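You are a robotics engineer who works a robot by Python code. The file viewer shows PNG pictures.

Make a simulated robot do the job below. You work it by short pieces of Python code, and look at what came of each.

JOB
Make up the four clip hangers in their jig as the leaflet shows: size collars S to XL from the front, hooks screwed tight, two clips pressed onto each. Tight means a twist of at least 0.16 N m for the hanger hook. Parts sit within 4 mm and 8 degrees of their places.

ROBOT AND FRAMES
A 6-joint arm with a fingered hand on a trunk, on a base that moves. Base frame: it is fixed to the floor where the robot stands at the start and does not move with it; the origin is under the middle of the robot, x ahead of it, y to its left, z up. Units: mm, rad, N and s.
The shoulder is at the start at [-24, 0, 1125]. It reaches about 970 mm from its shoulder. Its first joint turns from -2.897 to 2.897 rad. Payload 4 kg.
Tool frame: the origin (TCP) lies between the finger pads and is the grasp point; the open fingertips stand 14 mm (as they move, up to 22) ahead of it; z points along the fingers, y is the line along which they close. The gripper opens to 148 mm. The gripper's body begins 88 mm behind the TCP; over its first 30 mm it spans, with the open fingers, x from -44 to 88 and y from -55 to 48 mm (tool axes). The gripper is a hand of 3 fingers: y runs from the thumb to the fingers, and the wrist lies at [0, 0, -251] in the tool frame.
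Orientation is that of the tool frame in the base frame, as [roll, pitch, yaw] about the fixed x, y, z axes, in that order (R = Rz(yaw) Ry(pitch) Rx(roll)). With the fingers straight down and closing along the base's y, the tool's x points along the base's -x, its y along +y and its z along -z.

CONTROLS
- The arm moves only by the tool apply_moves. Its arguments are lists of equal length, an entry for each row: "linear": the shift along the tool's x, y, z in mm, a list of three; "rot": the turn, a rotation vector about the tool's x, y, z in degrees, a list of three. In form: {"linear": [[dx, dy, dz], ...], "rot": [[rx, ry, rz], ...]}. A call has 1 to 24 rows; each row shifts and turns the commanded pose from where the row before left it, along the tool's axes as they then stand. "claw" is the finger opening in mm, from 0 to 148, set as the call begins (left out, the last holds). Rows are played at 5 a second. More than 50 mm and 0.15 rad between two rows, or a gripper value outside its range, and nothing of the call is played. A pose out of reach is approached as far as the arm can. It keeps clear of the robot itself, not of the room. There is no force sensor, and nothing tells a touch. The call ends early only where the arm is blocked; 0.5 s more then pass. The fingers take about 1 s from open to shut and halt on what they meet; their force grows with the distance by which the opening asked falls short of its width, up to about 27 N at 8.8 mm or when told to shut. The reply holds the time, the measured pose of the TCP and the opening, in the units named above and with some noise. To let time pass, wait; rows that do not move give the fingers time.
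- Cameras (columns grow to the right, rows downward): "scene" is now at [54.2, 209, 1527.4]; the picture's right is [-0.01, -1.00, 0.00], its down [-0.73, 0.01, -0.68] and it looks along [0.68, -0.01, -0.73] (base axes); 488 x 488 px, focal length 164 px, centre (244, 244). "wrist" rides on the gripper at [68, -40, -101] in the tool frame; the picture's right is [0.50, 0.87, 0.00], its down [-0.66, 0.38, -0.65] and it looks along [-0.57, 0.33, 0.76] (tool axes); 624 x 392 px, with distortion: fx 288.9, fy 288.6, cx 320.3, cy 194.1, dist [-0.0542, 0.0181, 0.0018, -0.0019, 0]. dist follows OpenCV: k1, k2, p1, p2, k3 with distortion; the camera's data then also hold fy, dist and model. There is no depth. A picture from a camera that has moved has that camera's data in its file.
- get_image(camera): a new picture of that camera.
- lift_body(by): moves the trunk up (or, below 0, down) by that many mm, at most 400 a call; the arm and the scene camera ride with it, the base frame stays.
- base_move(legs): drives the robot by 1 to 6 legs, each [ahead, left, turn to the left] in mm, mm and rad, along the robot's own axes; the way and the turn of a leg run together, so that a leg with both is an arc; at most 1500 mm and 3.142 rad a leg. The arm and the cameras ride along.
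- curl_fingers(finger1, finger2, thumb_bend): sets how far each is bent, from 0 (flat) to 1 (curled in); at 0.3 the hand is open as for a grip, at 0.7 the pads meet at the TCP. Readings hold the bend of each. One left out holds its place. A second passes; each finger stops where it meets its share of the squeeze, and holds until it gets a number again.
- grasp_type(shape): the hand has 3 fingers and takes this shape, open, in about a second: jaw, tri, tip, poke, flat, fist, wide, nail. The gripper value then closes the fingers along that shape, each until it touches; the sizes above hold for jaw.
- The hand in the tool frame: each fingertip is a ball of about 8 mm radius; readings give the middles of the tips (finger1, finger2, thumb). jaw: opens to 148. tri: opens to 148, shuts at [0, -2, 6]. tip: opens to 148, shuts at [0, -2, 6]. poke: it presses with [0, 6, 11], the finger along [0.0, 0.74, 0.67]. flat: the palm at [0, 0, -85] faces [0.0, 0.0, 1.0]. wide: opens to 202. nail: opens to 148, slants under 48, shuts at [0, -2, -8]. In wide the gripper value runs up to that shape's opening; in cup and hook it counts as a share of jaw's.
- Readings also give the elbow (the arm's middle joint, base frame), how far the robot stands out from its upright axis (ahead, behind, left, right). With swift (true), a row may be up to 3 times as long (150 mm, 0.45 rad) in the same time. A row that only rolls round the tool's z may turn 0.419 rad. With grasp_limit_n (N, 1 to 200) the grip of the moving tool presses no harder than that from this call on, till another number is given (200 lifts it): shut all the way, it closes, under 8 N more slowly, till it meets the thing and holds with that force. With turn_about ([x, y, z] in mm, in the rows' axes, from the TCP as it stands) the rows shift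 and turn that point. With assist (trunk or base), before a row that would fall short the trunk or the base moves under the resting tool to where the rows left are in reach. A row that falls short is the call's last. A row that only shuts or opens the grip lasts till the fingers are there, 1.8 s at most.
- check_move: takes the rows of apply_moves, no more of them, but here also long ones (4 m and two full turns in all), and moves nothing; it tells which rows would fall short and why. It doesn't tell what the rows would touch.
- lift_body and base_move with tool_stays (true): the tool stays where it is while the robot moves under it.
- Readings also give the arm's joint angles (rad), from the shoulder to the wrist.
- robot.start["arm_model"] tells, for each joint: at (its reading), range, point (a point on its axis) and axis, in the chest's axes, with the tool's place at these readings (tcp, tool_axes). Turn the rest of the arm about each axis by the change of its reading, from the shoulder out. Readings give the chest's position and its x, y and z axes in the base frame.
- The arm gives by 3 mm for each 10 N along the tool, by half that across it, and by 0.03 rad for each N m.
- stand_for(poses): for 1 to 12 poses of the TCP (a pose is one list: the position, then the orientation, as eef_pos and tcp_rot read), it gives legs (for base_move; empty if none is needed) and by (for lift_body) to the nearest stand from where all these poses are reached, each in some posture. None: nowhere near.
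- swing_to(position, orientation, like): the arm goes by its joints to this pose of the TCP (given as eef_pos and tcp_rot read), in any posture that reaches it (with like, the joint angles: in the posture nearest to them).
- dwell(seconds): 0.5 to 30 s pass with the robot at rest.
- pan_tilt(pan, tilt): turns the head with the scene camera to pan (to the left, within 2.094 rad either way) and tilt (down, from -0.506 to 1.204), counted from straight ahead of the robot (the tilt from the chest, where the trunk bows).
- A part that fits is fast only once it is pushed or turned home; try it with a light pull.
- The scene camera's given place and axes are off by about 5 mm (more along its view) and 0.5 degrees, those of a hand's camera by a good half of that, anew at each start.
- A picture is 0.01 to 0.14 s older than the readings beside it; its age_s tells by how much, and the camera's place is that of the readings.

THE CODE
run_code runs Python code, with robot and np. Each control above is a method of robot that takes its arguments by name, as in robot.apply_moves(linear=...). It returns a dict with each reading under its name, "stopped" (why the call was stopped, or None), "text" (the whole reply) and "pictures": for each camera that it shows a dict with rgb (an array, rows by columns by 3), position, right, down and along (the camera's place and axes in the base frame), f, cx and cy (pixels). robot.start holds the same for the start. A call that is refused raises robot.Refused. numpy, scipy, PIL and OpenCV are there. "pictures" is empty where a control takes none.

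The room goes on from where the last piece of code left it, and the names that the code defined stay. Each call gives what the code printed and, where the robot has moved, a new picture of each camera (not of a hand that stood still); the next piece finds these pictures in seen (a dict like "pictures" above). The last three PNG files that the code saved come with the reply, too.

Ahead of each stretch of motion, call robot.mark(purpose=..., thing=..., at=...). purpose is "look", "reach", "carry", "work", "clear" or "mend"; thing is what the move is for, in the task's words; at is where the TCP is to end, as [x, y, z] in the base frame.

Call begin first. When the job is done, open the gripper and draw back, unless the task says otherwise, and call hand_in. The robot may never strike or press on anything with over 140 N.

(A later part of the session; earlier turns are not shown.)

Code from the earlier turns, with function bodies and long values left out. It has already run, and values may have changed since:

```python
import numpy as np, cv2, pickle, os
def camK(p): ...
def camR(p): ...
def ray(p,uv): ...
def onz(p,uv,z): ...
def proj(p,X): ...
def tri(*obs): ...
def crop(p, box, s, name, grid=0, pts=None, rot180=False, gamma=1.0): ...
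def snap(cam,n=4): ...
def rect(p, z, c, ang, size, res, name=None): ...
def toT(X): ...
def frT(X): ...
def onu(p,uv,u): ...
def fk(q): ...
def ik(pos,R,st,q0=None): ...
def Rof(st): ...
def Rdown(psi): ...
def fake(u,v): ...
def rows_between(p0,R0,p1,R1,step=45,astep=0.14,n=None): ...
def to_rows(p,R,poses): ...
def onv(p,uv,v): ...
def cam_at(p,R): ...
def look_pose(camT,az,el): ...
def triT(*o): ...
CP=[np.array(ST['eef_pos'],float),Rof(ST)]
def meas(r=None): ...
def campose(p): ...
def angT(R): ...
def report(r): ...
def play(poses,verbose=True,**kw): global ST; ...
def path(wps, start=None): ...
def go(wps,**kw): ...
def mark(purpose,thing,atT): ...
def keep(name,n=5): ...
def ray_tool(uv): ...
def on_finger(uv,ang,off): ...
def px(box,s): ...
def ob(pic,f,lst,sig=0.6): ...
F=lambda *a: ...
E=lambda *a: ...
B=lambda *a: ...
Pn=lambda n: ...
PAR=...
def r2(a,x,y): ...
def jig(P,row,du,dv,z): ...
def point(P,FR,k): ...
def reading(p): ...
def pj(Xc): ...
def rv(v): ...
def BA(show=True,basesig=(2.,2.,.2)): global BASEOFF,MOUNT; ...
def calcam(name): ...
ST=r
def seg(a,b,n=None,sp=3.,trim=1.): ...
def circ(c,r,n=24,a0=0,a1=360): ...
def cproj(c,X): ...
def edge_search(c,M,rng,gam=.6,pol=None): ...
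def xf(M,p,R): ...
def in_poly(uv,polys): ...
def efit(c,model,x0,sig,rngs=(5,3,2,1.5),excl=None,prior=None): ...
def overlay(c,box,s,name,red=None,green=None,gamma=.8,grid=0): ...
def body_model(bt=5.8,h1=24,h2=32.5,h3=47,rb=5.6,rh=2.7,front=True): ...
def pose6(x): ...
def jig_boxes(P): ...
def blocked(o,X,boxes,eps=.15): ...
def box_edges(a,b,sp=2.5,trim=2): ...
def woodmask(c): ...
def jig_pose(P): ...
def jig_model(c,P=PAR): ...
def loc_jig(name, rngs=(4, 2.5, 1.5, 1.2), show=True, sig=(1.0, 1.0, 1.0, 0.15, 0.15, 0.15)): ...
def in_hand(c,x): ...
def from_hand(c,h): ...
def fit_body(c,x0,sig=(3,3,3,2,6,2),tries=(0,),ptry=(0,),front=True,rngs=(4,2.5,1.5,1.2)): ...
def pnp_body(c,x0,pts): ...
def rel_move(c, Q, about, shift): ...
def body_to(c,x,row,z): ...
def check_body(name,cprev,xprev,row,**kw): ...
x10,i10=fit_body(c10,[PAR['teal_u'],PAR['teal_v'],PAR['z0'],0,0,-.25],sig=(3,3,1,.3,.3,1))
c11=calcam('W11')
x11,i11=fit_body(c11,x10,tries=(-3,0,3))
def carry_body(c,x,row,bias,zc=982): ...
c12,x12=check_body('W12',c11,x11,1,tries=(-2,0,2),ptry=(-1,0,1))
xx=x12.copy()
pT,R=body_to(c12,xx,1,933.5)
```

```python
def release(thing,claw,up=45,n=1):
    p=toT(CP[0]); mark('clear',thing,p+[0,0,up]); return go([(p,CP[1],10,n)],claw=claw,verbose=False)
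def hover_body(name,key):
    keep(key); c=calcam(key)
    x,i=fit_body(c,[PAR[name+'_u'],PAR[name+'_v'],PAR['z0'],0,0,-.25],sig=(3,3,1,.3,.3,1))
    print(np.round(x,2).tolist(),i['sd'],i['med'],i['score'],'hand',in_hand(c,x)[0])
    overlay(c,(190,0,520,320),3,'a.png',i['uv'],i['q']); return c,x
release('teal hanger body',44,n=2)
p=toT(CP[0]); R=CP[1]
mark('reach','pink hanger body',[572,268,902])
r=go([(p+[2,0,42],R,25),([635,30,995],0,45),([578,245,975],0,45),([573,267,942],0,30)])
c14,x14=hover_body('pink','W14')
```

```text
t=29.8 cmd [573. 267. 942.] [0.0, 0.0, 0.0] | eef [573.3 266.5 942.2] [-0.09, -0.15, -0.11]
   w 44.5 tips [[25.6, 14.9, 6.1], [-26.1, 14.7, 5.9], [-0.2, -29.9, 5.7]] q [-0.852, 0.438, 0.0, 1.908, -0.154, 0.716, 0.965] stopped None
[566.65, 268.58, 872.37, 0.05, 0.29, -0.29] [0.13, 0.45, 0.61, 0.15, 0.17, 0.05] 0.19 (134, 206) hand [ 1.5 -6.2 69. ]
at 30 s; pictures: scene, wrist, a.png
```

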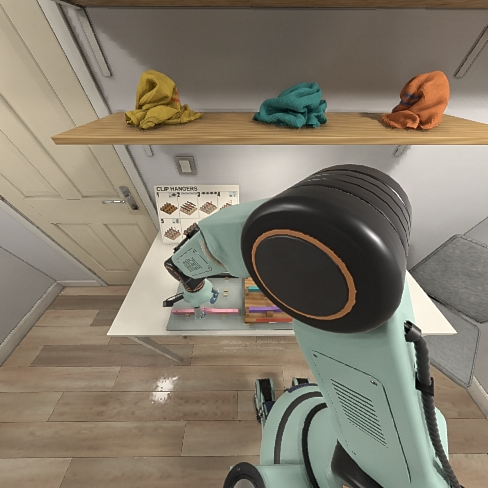

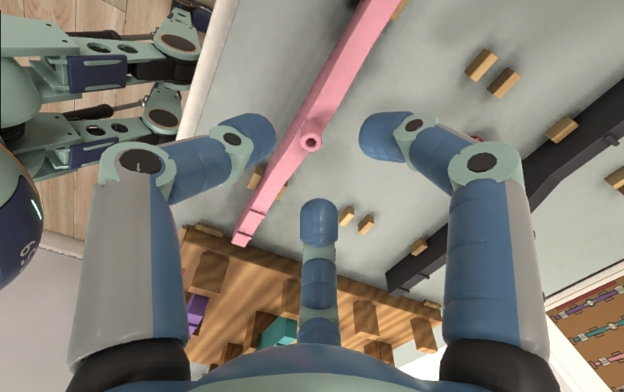

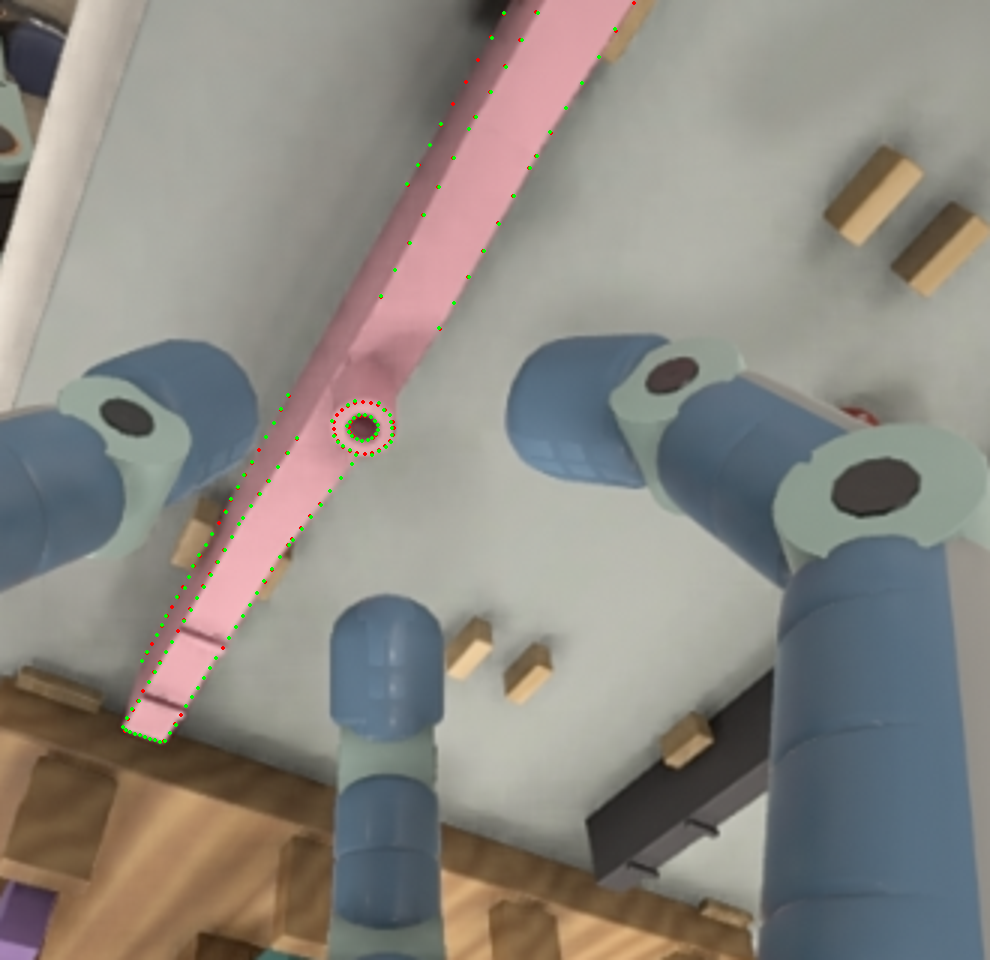

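```python
def grip_body(c,x,key,want=(-.5,-5.7,29.5)):
    d=c['tR']@(in_hand(c,x)[0]-np.array(want)); p=toT(c['cmd'][0])+d
    go([(p,0,20)],verbose=False); go([(p,0,20,3)],claw=14,grasp_limit_n=14)
    keep(key); c2=calcam(key); x2,i=fit_body(c2,x,tries=(-3,0,3))
    print(np.round(x2,2).tolist(),i['sd'],i['med'],i['score'],'hand',in_hand(c2,x2)[0]); return c2,x2
def carry_body(c,x,row,bias,via=(),zc=982):
    pT,R=body_to(c,x,row,936.5); pT=pT+bias
    p=toT(CP[0]); R0=CP[1]
    pts=[p]+[np.r_[v,zc] for v in via]+[pT]
    d0=(pts[1]-p)*[1,1,0]; d0/=np.linalg.norm(d0); d1=(pT-pts[-2])*[1,1,0]; d1/=np.linalg.norm(d1)
    return go([(p+[0,0,12],R0,20),(p+[0,0,48],R0,40),(np.r_[(p+15*d0)[:2],zc],R0,45)]+[(q,R0,44) for q in pts[1:-1]]+[(np.r_[(pT-25*d1)[:2],zc],R,44),(pT,R,32)])
c15,x15=grip_body(c14,x14,'W15')
if abs(x15[4])<8 and ST['grip_width']>10:
    mark('carry','pink hanger body',[720,-20,944])
    r=carry_body(c15,x15,2,np.array([.5,-2,0]),via=[(650,235),(700,170)])
    c16,x16=check_body('W16',c15,x15,2,tries=(-2,0,2),ptry=(-1,0,1))
```

```text
t=32.3 cmd [572.5 268.9 902.5] [0.0, 0.0, 0.0] | eef [572.3 270.5 902. ] [-0.09, -0.09, 0.17]
   w 18.1 tips [[7.4, 5.7, 2.1], [-7.2, 6.2, 1.8], [0.6, -16.3, 5.0]] q [-0.846, 0.518, 0.0, 1.913, -0.169, 0.63, 0.981] stopped None
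[567.28, 269.06, 872.22, 0.01, -1.77, -0.3] [0.13, 0.5, 0.5, 0.13, 0.16, 0.04] 0.18 (109, 206) hand [-2.3 -5.2 30. ]
t=35.2 cmd [721.5 -22.7 966.6] [0.04, -1.77, -0.01] | eef [721.9 -23.9 967.8] [-0.03, -1.47, 0.12]
   w 19.2 tips [[6.1, 6.5, 2.3], [-6.2, 6.2, 2.5], [0.6, -16.3, 5.0]] q [-0.129, 0.356, 0.0, 1.876, -0.017, 0.805, 0.14] stopped None
W16 dpose [0.81, 1.24, -0.48, -0.17, 0.09, -0.05] [0.07, 0.06, 0.06, 0.06, 0.04, 0.02] 331 0.2
body [716.99, -25.34, 937.43, 0.64, -1.75, -0.31] [0.1, 0.52, 0.51, 0.12, 0.16, 0.04] 0.25 (132, 206) off [2.15, -4.79, 22.57] hand [-2.6 -4.4 30.3]
at 35 s; pictures: scene, wrist, a.png
```

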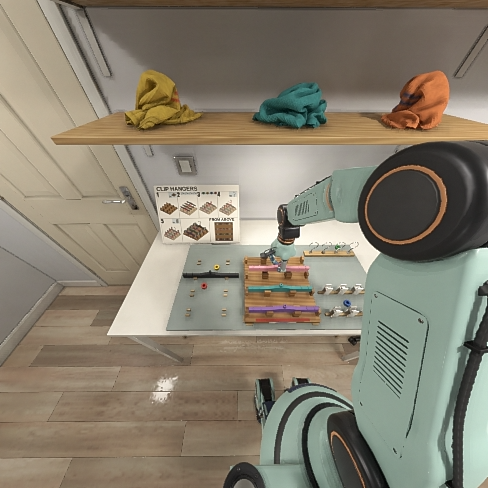

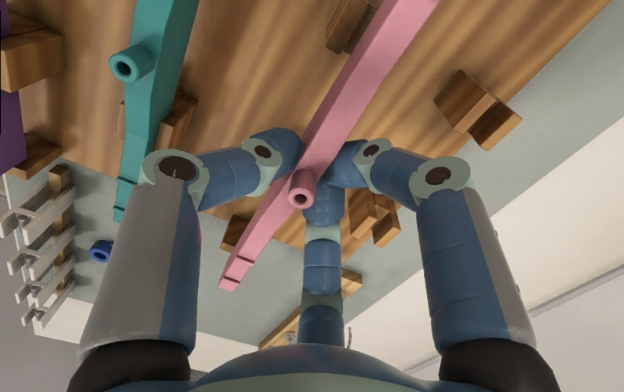

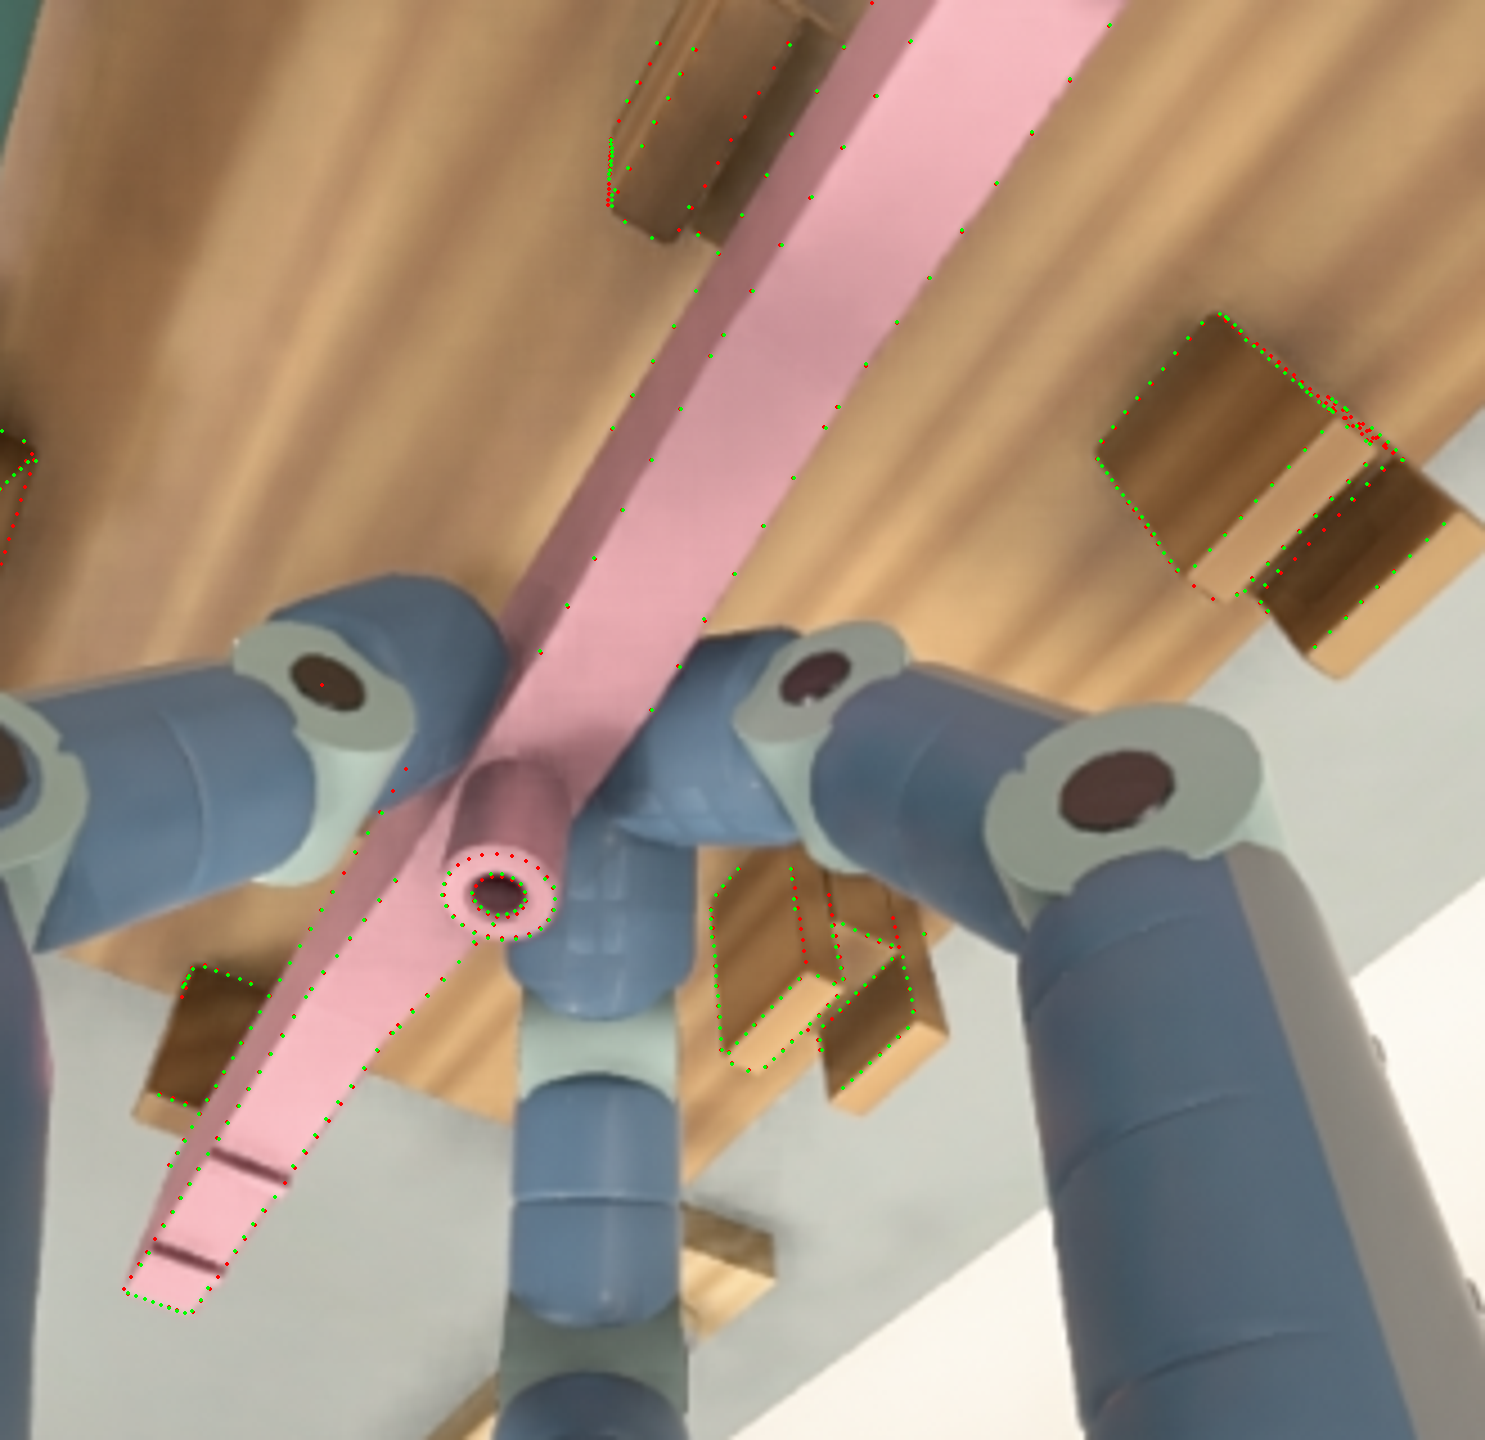

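```python
pT,R=body_to(c16,x16,2,933); print(pT,angT(R))
r=go([(pT,R,10,2)])
c17,x17=check_body('W17',c16,x16,2,tries=(0,),ptry=(-1,0,1),rngs=(3,2,1.5,1.2))
def lower_body(c,x,row,key):
    pT,R=body_to(c,x,row,x[2]-1)
    go([(pT,R,10,1),(pT-[0,0,x[2]-1-914.2],R,6)])
    return check_body(key,c,x,row,tries=(0,),ptry=(-1,0,1),rngs=(3,2,1.5,1.2))
off=x17[:3]-jig(PAR,2,0,0,915)
if np.abs(off[:2]).max()<2: c18,x18=lower_body(c17,x17,2,'W18')
```

```text
[720.3 -17.6 961.9] [0.07, -3.52, -0.64]
t=36.1 cmd [720.3 -17.6 961.9] [0.07, -3.52, -0.64] | eef [720.5 -17.9 961.9] [-0.12, -3.24, -0.51]
   w 18.8 tips [[6.1, 6.5, 2.3], [-6.2, 6.2, 2.5], [0.6, -16.3, 5.0]] q [-0.145, 0.382, 0.0, 1.852, -0.026, 0.834, 0.164] stopped None
W17 dpose [-0.02, 1.2, -0.21, -0.23, 0.22, -0.08] [0.05, 0.06, 0.06, 0.06, 0.03, 0.02] 348 0.19
body [714.46, -19.11, 932.51, -0.04, 0.06, -0.2] [0.09, 0.51, 0.49, 0.12, 0.14, 0.04] 0.24 (122, 206) off [-0.39, 1.44, 17.65] hand [-2.4 -4.5 29.9]
t=37.2 cmd [720.6 -19.  943.6] [0.01, -3.46, -0.6] | eef [720.3 -18.5 947.1] [0.0, -3.13, -0.52]
   w 19.8 tips [[5.8, 6.3, -0.1], [-5.4, 6.1, 0.0], [0.6, -16.3, 5.0]] q [-0.141, 0.408, 0.0, 1.866, -0.026, 0.794, 0.161] stopped None
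W18 dpose [-0.62, 0.91, -0.76, -0.28, -0.03, -0.04] [0.04, 0.04, 0.07, 0.05, 0.04, 0.02] 333 0.18
body [714.33, -19.72, 918.0, 2.29, 0.19, -0.4] [0.12, 0.55, 0.54, 0.12, 0.16, 0.04] 0.25 (113, 206) off [-0.51, 0.84, 3.14] hand [-1.6 -4.1 28.7]
at 37 s; pictures: scene, wrist, a.png
```

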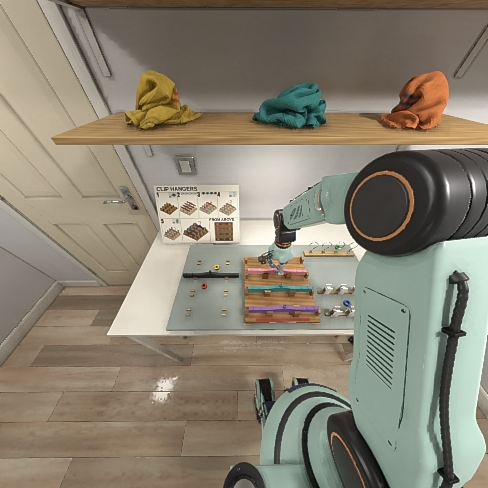

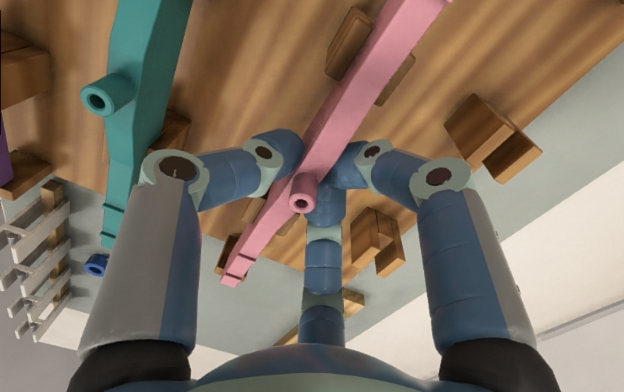

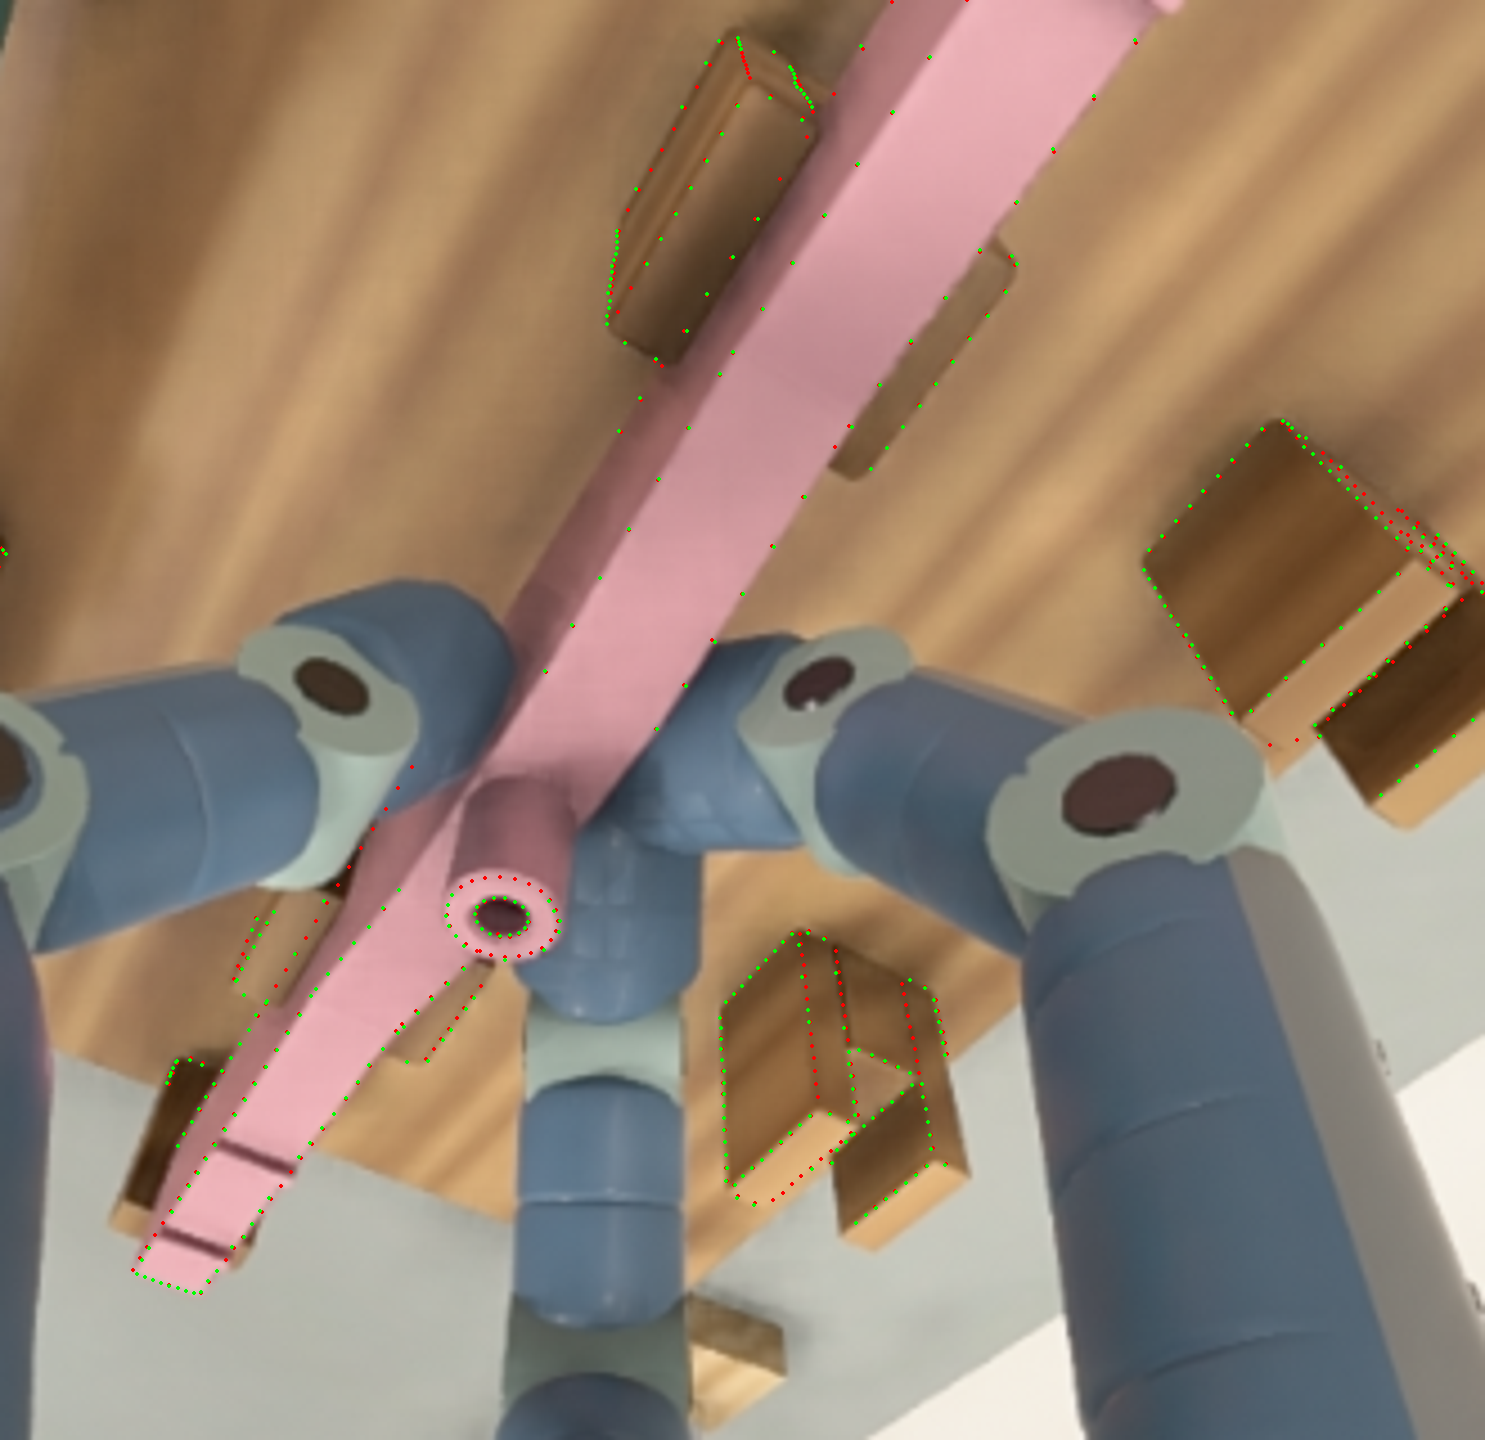

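```python
mark('mend','pink hanger body',toT(CP[0])+[0,-2,0])
p=toT(CP[0]); R=CP[1]
r=go([(p+[.2,-1,3],R,10,1),(p+[.3,-2.2,3],R,10,1),(p+[.3,-1.9,0],R,10,2)])
c19,x19=check_body('W19',c18,x18,2,tries=(0,),ptry=(-2.3,-1,0),rngs=(4,2.5,1.5,1.2))
```

```text
t=38.3 cmd [720.9 -20.9 943.6] [0.01, -3.46, -0.6] | eef [720.4 -19.9 944.8] [-0.05, -3.18, -0.46]
   w 19.2 tips [[5.7, 7.2, 2.2], [-5.4, 6.1, 0.0], [0.6, -16.3, 5.0]] q [-0.14, 0.41, 0.0, 1.869, -0.028, 0.787, 0.159] stopped None
W19 dpose [-0.5, 1.03, -0.41, -0.23, 0.03, 0.05] [0.04, 0.04, 0.06, 0.05, 0.04, 0.02] 344 0.21
body [714.05, -21.77, 915.55, -0.33, 0.49, -0.32] [0.11, 0.53, 0.52, 0.13, 0.18, 0.04] 0.23 (109, 206) off [-0.8, -1.22, 0.69] hand [-2.2 -4.1 28.8]
at 38 s; pictures: scene, wrist, a.png
```

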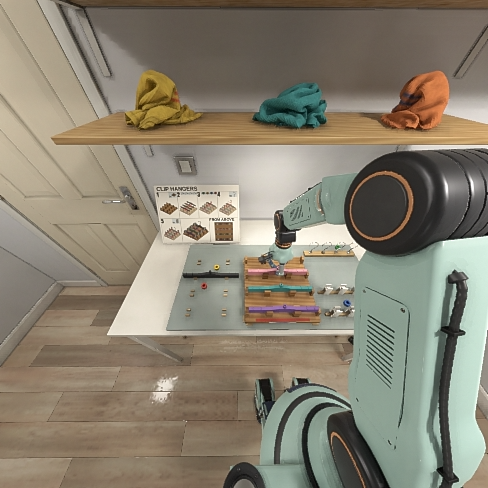

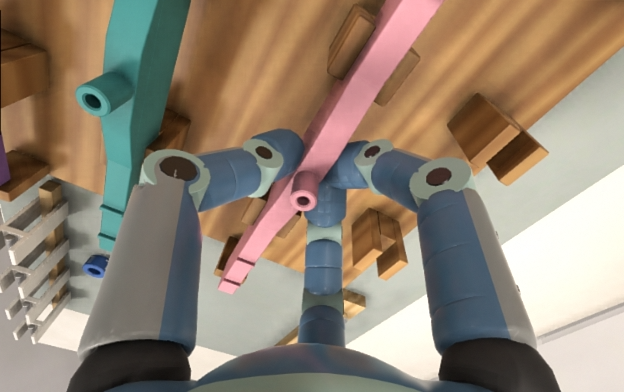

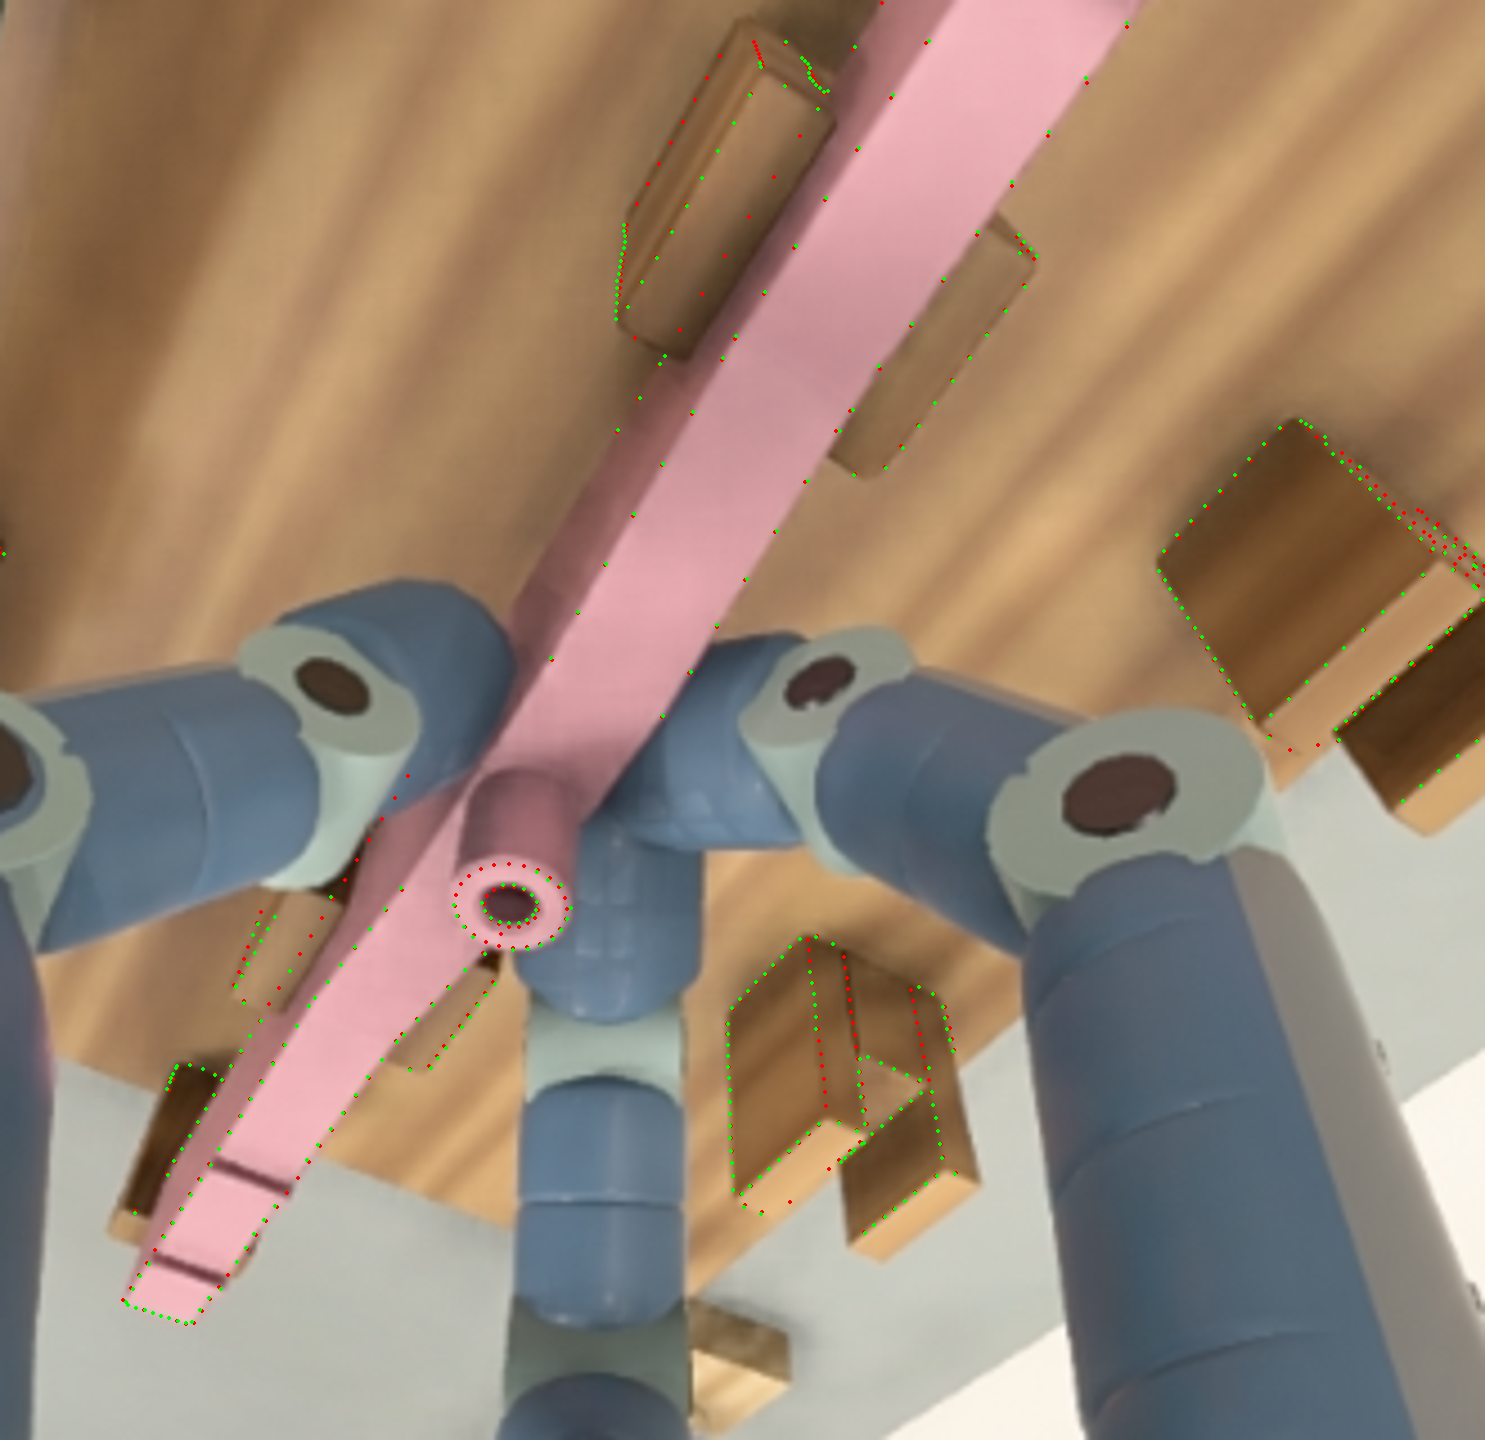

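```python
release('pink hanger body',44,n=2)
p=toT(CP[0]); R=CP[1]
mark('reach','black hanger body',[731,268,902])
r=go([(p+[2,0,42],R,25),([722,30,995],0,45),([730,245,975],0,45),([731.5,267.5,942],0,30)])
c20,x20=hover_body('black','W20')
```

```text
t=42.4 cmd [731.5 267.5 942. ] [0.0, 0.0, 0.0] | eef [729.2 268.6 942.7] [0.03, 0.03, 0.11]
   w 44.4 tips [[26.2, 15.0, 6.4], [-25.9, 15.2, 6.2], [-0.3, -29.6, 6.0]] q [-0.649, 0.672, 0.0, 1.422, -0.096, 0.942, 0.702] stopped None
[726.2, 268.18, 872.48, -0.03, 0.61, -0.25] [0.12, 0.43, 0.57, 0.14, 0.16, 0.05] 0.13 (133, 206) hand [-0.4 -2.8 69.4]
at 42 s; pictures: scene, wrist, a.png
```

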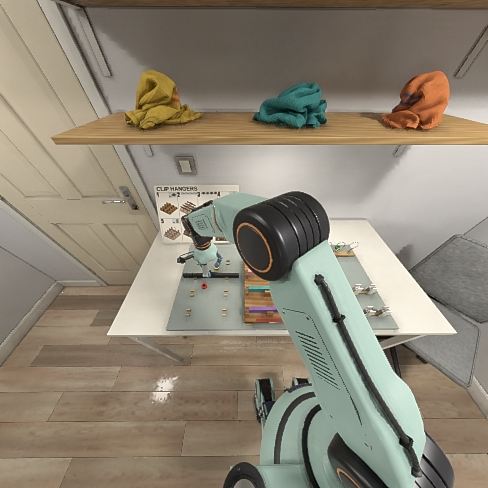

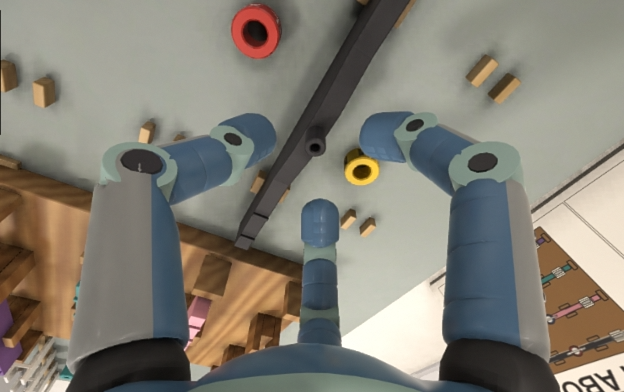

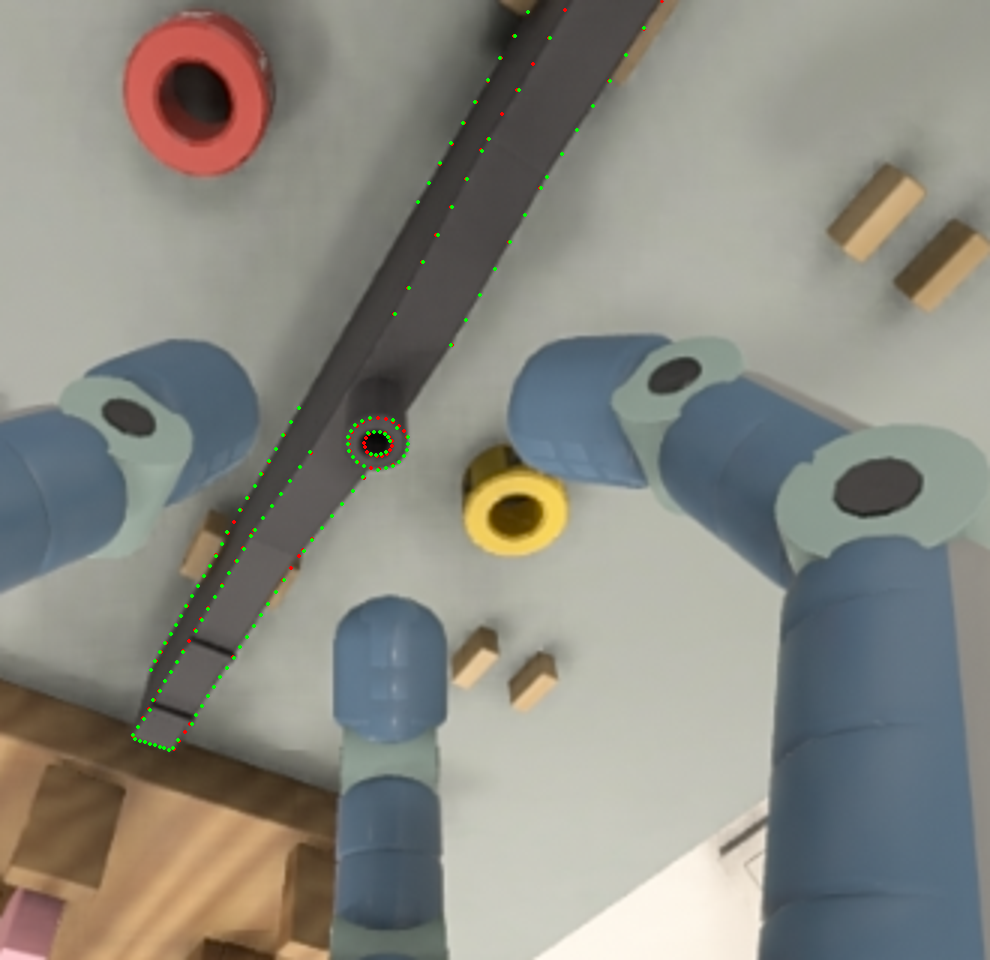

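```python
c21,x21=grip_body(c20,x20,'W21',want=(-.5,-4.5,29.5))
if abs(x21[4])<8 and ST['grip_width']>10:
    mark('carry','black hanger body',[800,-21,944])
    r=carry_body(c21,x21,3,np.array([0,0,-1.5]),via=[(780,215)])
    c22,x22=check_body('W22',c21,x21,3,tries=(-2,0,2),ptry=(-1,0,1))
```

```text
t=44.8 cmd [733.2 267.6 902.1] [0.0, 0.0, 0.0] | eef [732.3 269.2 901.2] [0.03, 0.03, 0.23]
   w 19.4 tips [[7.1, 7.3, 2.0], [-7.4, 5.8, 1.8], [0.1, -15.4, 4.8]] q [-0.642, 0.737, 0.0, 1.429, -0.099, 0.871, 0.703] stopped None
[727.22, 266.92, 871.85, 0.03, -2.48, -0.62] [0.12, 0.51, 0.5, 0.13, 0.16, 0.05] 0.14 (119, 206) hand [-2.2 -4.4 29. ]
t=47.5 cmd [801.9 -20.1 965. ] [0.37, -2.48, -0.03] | eef [800.7 -19.2 964.9] [0.1, -2.44, 0.4]
   w 16.9 tips [[6.8, 7.7, 3.1], [-6.9, 7.2, 4.1], [-0.6, -16.8, 5.9]] q [-0.115, 0.543, 0.0, 1.548, -0.007, 0.962, 0.117] stopped None
W22 dpose [-0.12, 0.81, -1.08, -0.15, 0.23, 0.0] [0.08, 0.09, 0.2, 0.08, 0.07, 0.03] 194 0.24
body [796.33, -20.28, 933.56, 0.51, -1.45, 0.1] [0.11, 0.54, 0.53, 0.12, 0.16, 0.04] 0.19 (131, 206) off [1.64, 0.62, 18.7] hand [-2.  -3.2 29.8]
at 48 s; pictures: scene, wrist, a.png
```

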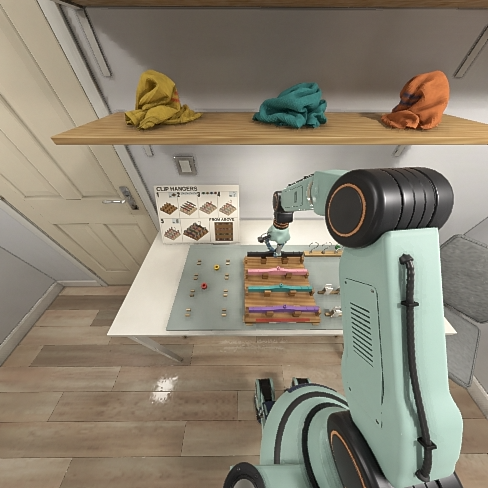

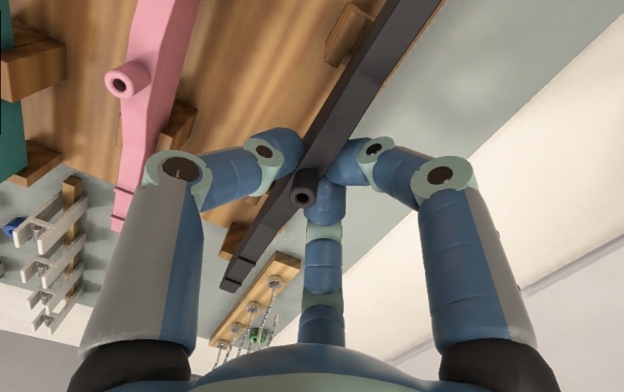

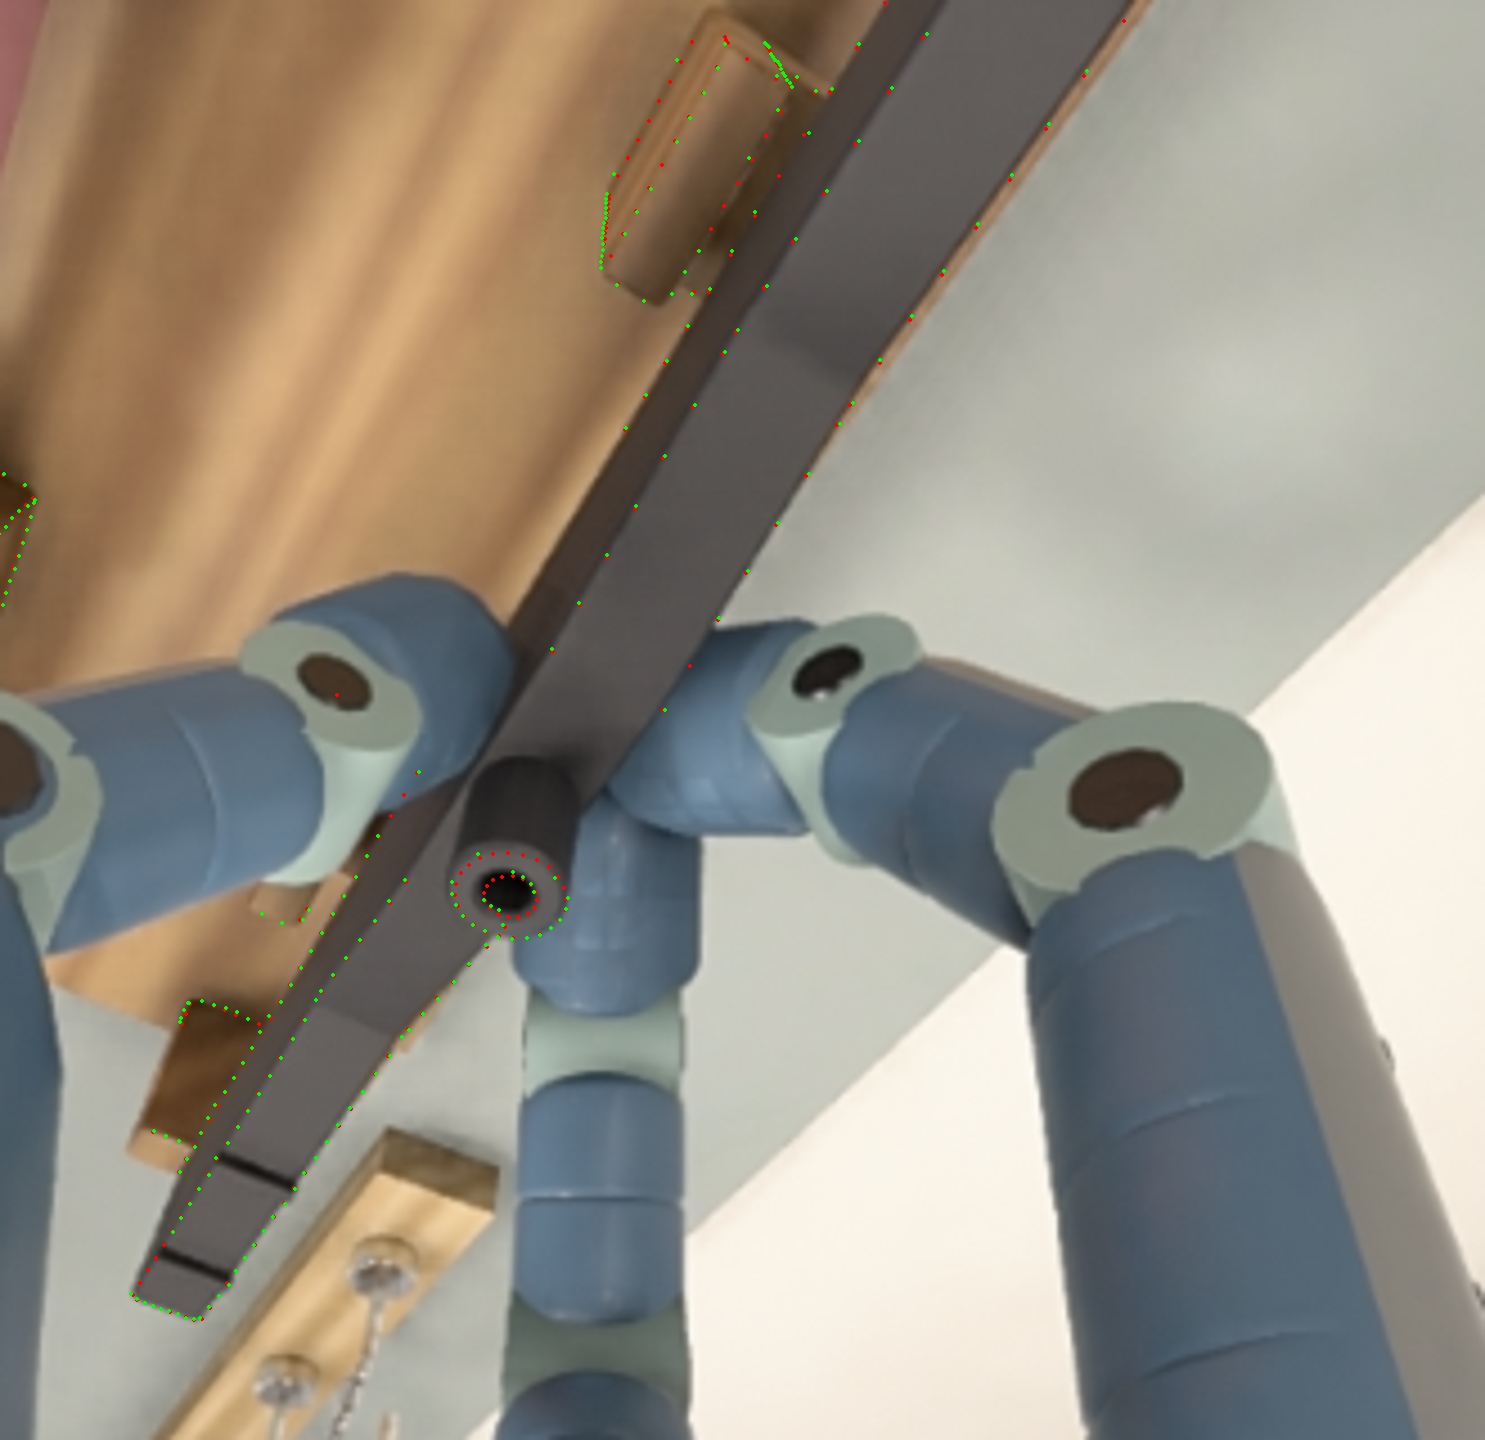

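```python
xx=x22.copy(); xx[1]+=.4
pT,R=body_to(c22,xx,3,932.5)
r=go([(pT,R,10,2),(pT-[0,0,5],R,6)])
c23,x23=check_body('W23',c22,x22,3,tries=(0,),ptry=(-1,0,1),rngs=(3,2,1.5,1.2))
off=x23[:3]-jig(PAR,3,0,0,915)
if np.abs(off[:2]).max()<1.8 and off[2]<14.5:
    xx=x23.copy(); xx[1]+=.4
    c24,x24=lower_body(c23,xx,3,'W24')
```

```text
t=48.6 cmd [801.  -20.9 958.8] [-0.01, -3.93, -0.52] | eef [798.5 -20.5 957.9] [-0.01, -3.58, -0.69]
   w 17.2 tips [[7.8, 7.2, 1.1], [-7.6, 7.8, 1.7], [0.3, -16.2, 5.5]] q [-0.119, 0.562, 0.0, 1.532, -0.023, 0.981, 0.133] stopped None
W23 dpose [0.65, 1.16, -0.43, -0.11, 0.32, -0.03] [0.09, 0.1, 0.19, 0.08, 0.08, 0.03] 199 0.27
body [794.18, -21.57, 928.31, 0.22, 0.12, -0.26] [0.09, 0.5, 0.48, 0.12, 0.16, 0.04] 0.19 (119, 206) off [-0.52, -0.67, 13.45] hand [-1.8 -3.2 29.5]
t=49.8 cmd [801.5 -20.6 944.7] [-0.03, -3.81, -0.74] | eef [799.3 -21.1 945.5] [-0.01, -3.53, -0.57]
   w 18.7 tips [[6.9, 7.7, 2.6], [-6.2, 6.6, 1.6], [0.1, -14.7, 4.8]] q [-0.119, 0.581, 0.0, 1.539, -0.023, 0.955, 0.131] stopped None
W24 dpose [-0.52, 1.54, -0.07, 0.05, 0.24, 0.11] [0.06, 0.07, 0.2, 0.07, 0.07, 0.03] 186 0.24
body [794.18, -20.12, 918.66, 2.63, 0.54, -0.18] [0.13, 0.64, 0.62, 0.14, 0.2, 0.05] 0.23 (116, 206) off [-0.52, 0.79, 3.8] hand [-0.4 -3.5 27.8]
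at 50 s; pictures: scene, wrist, a.png
```

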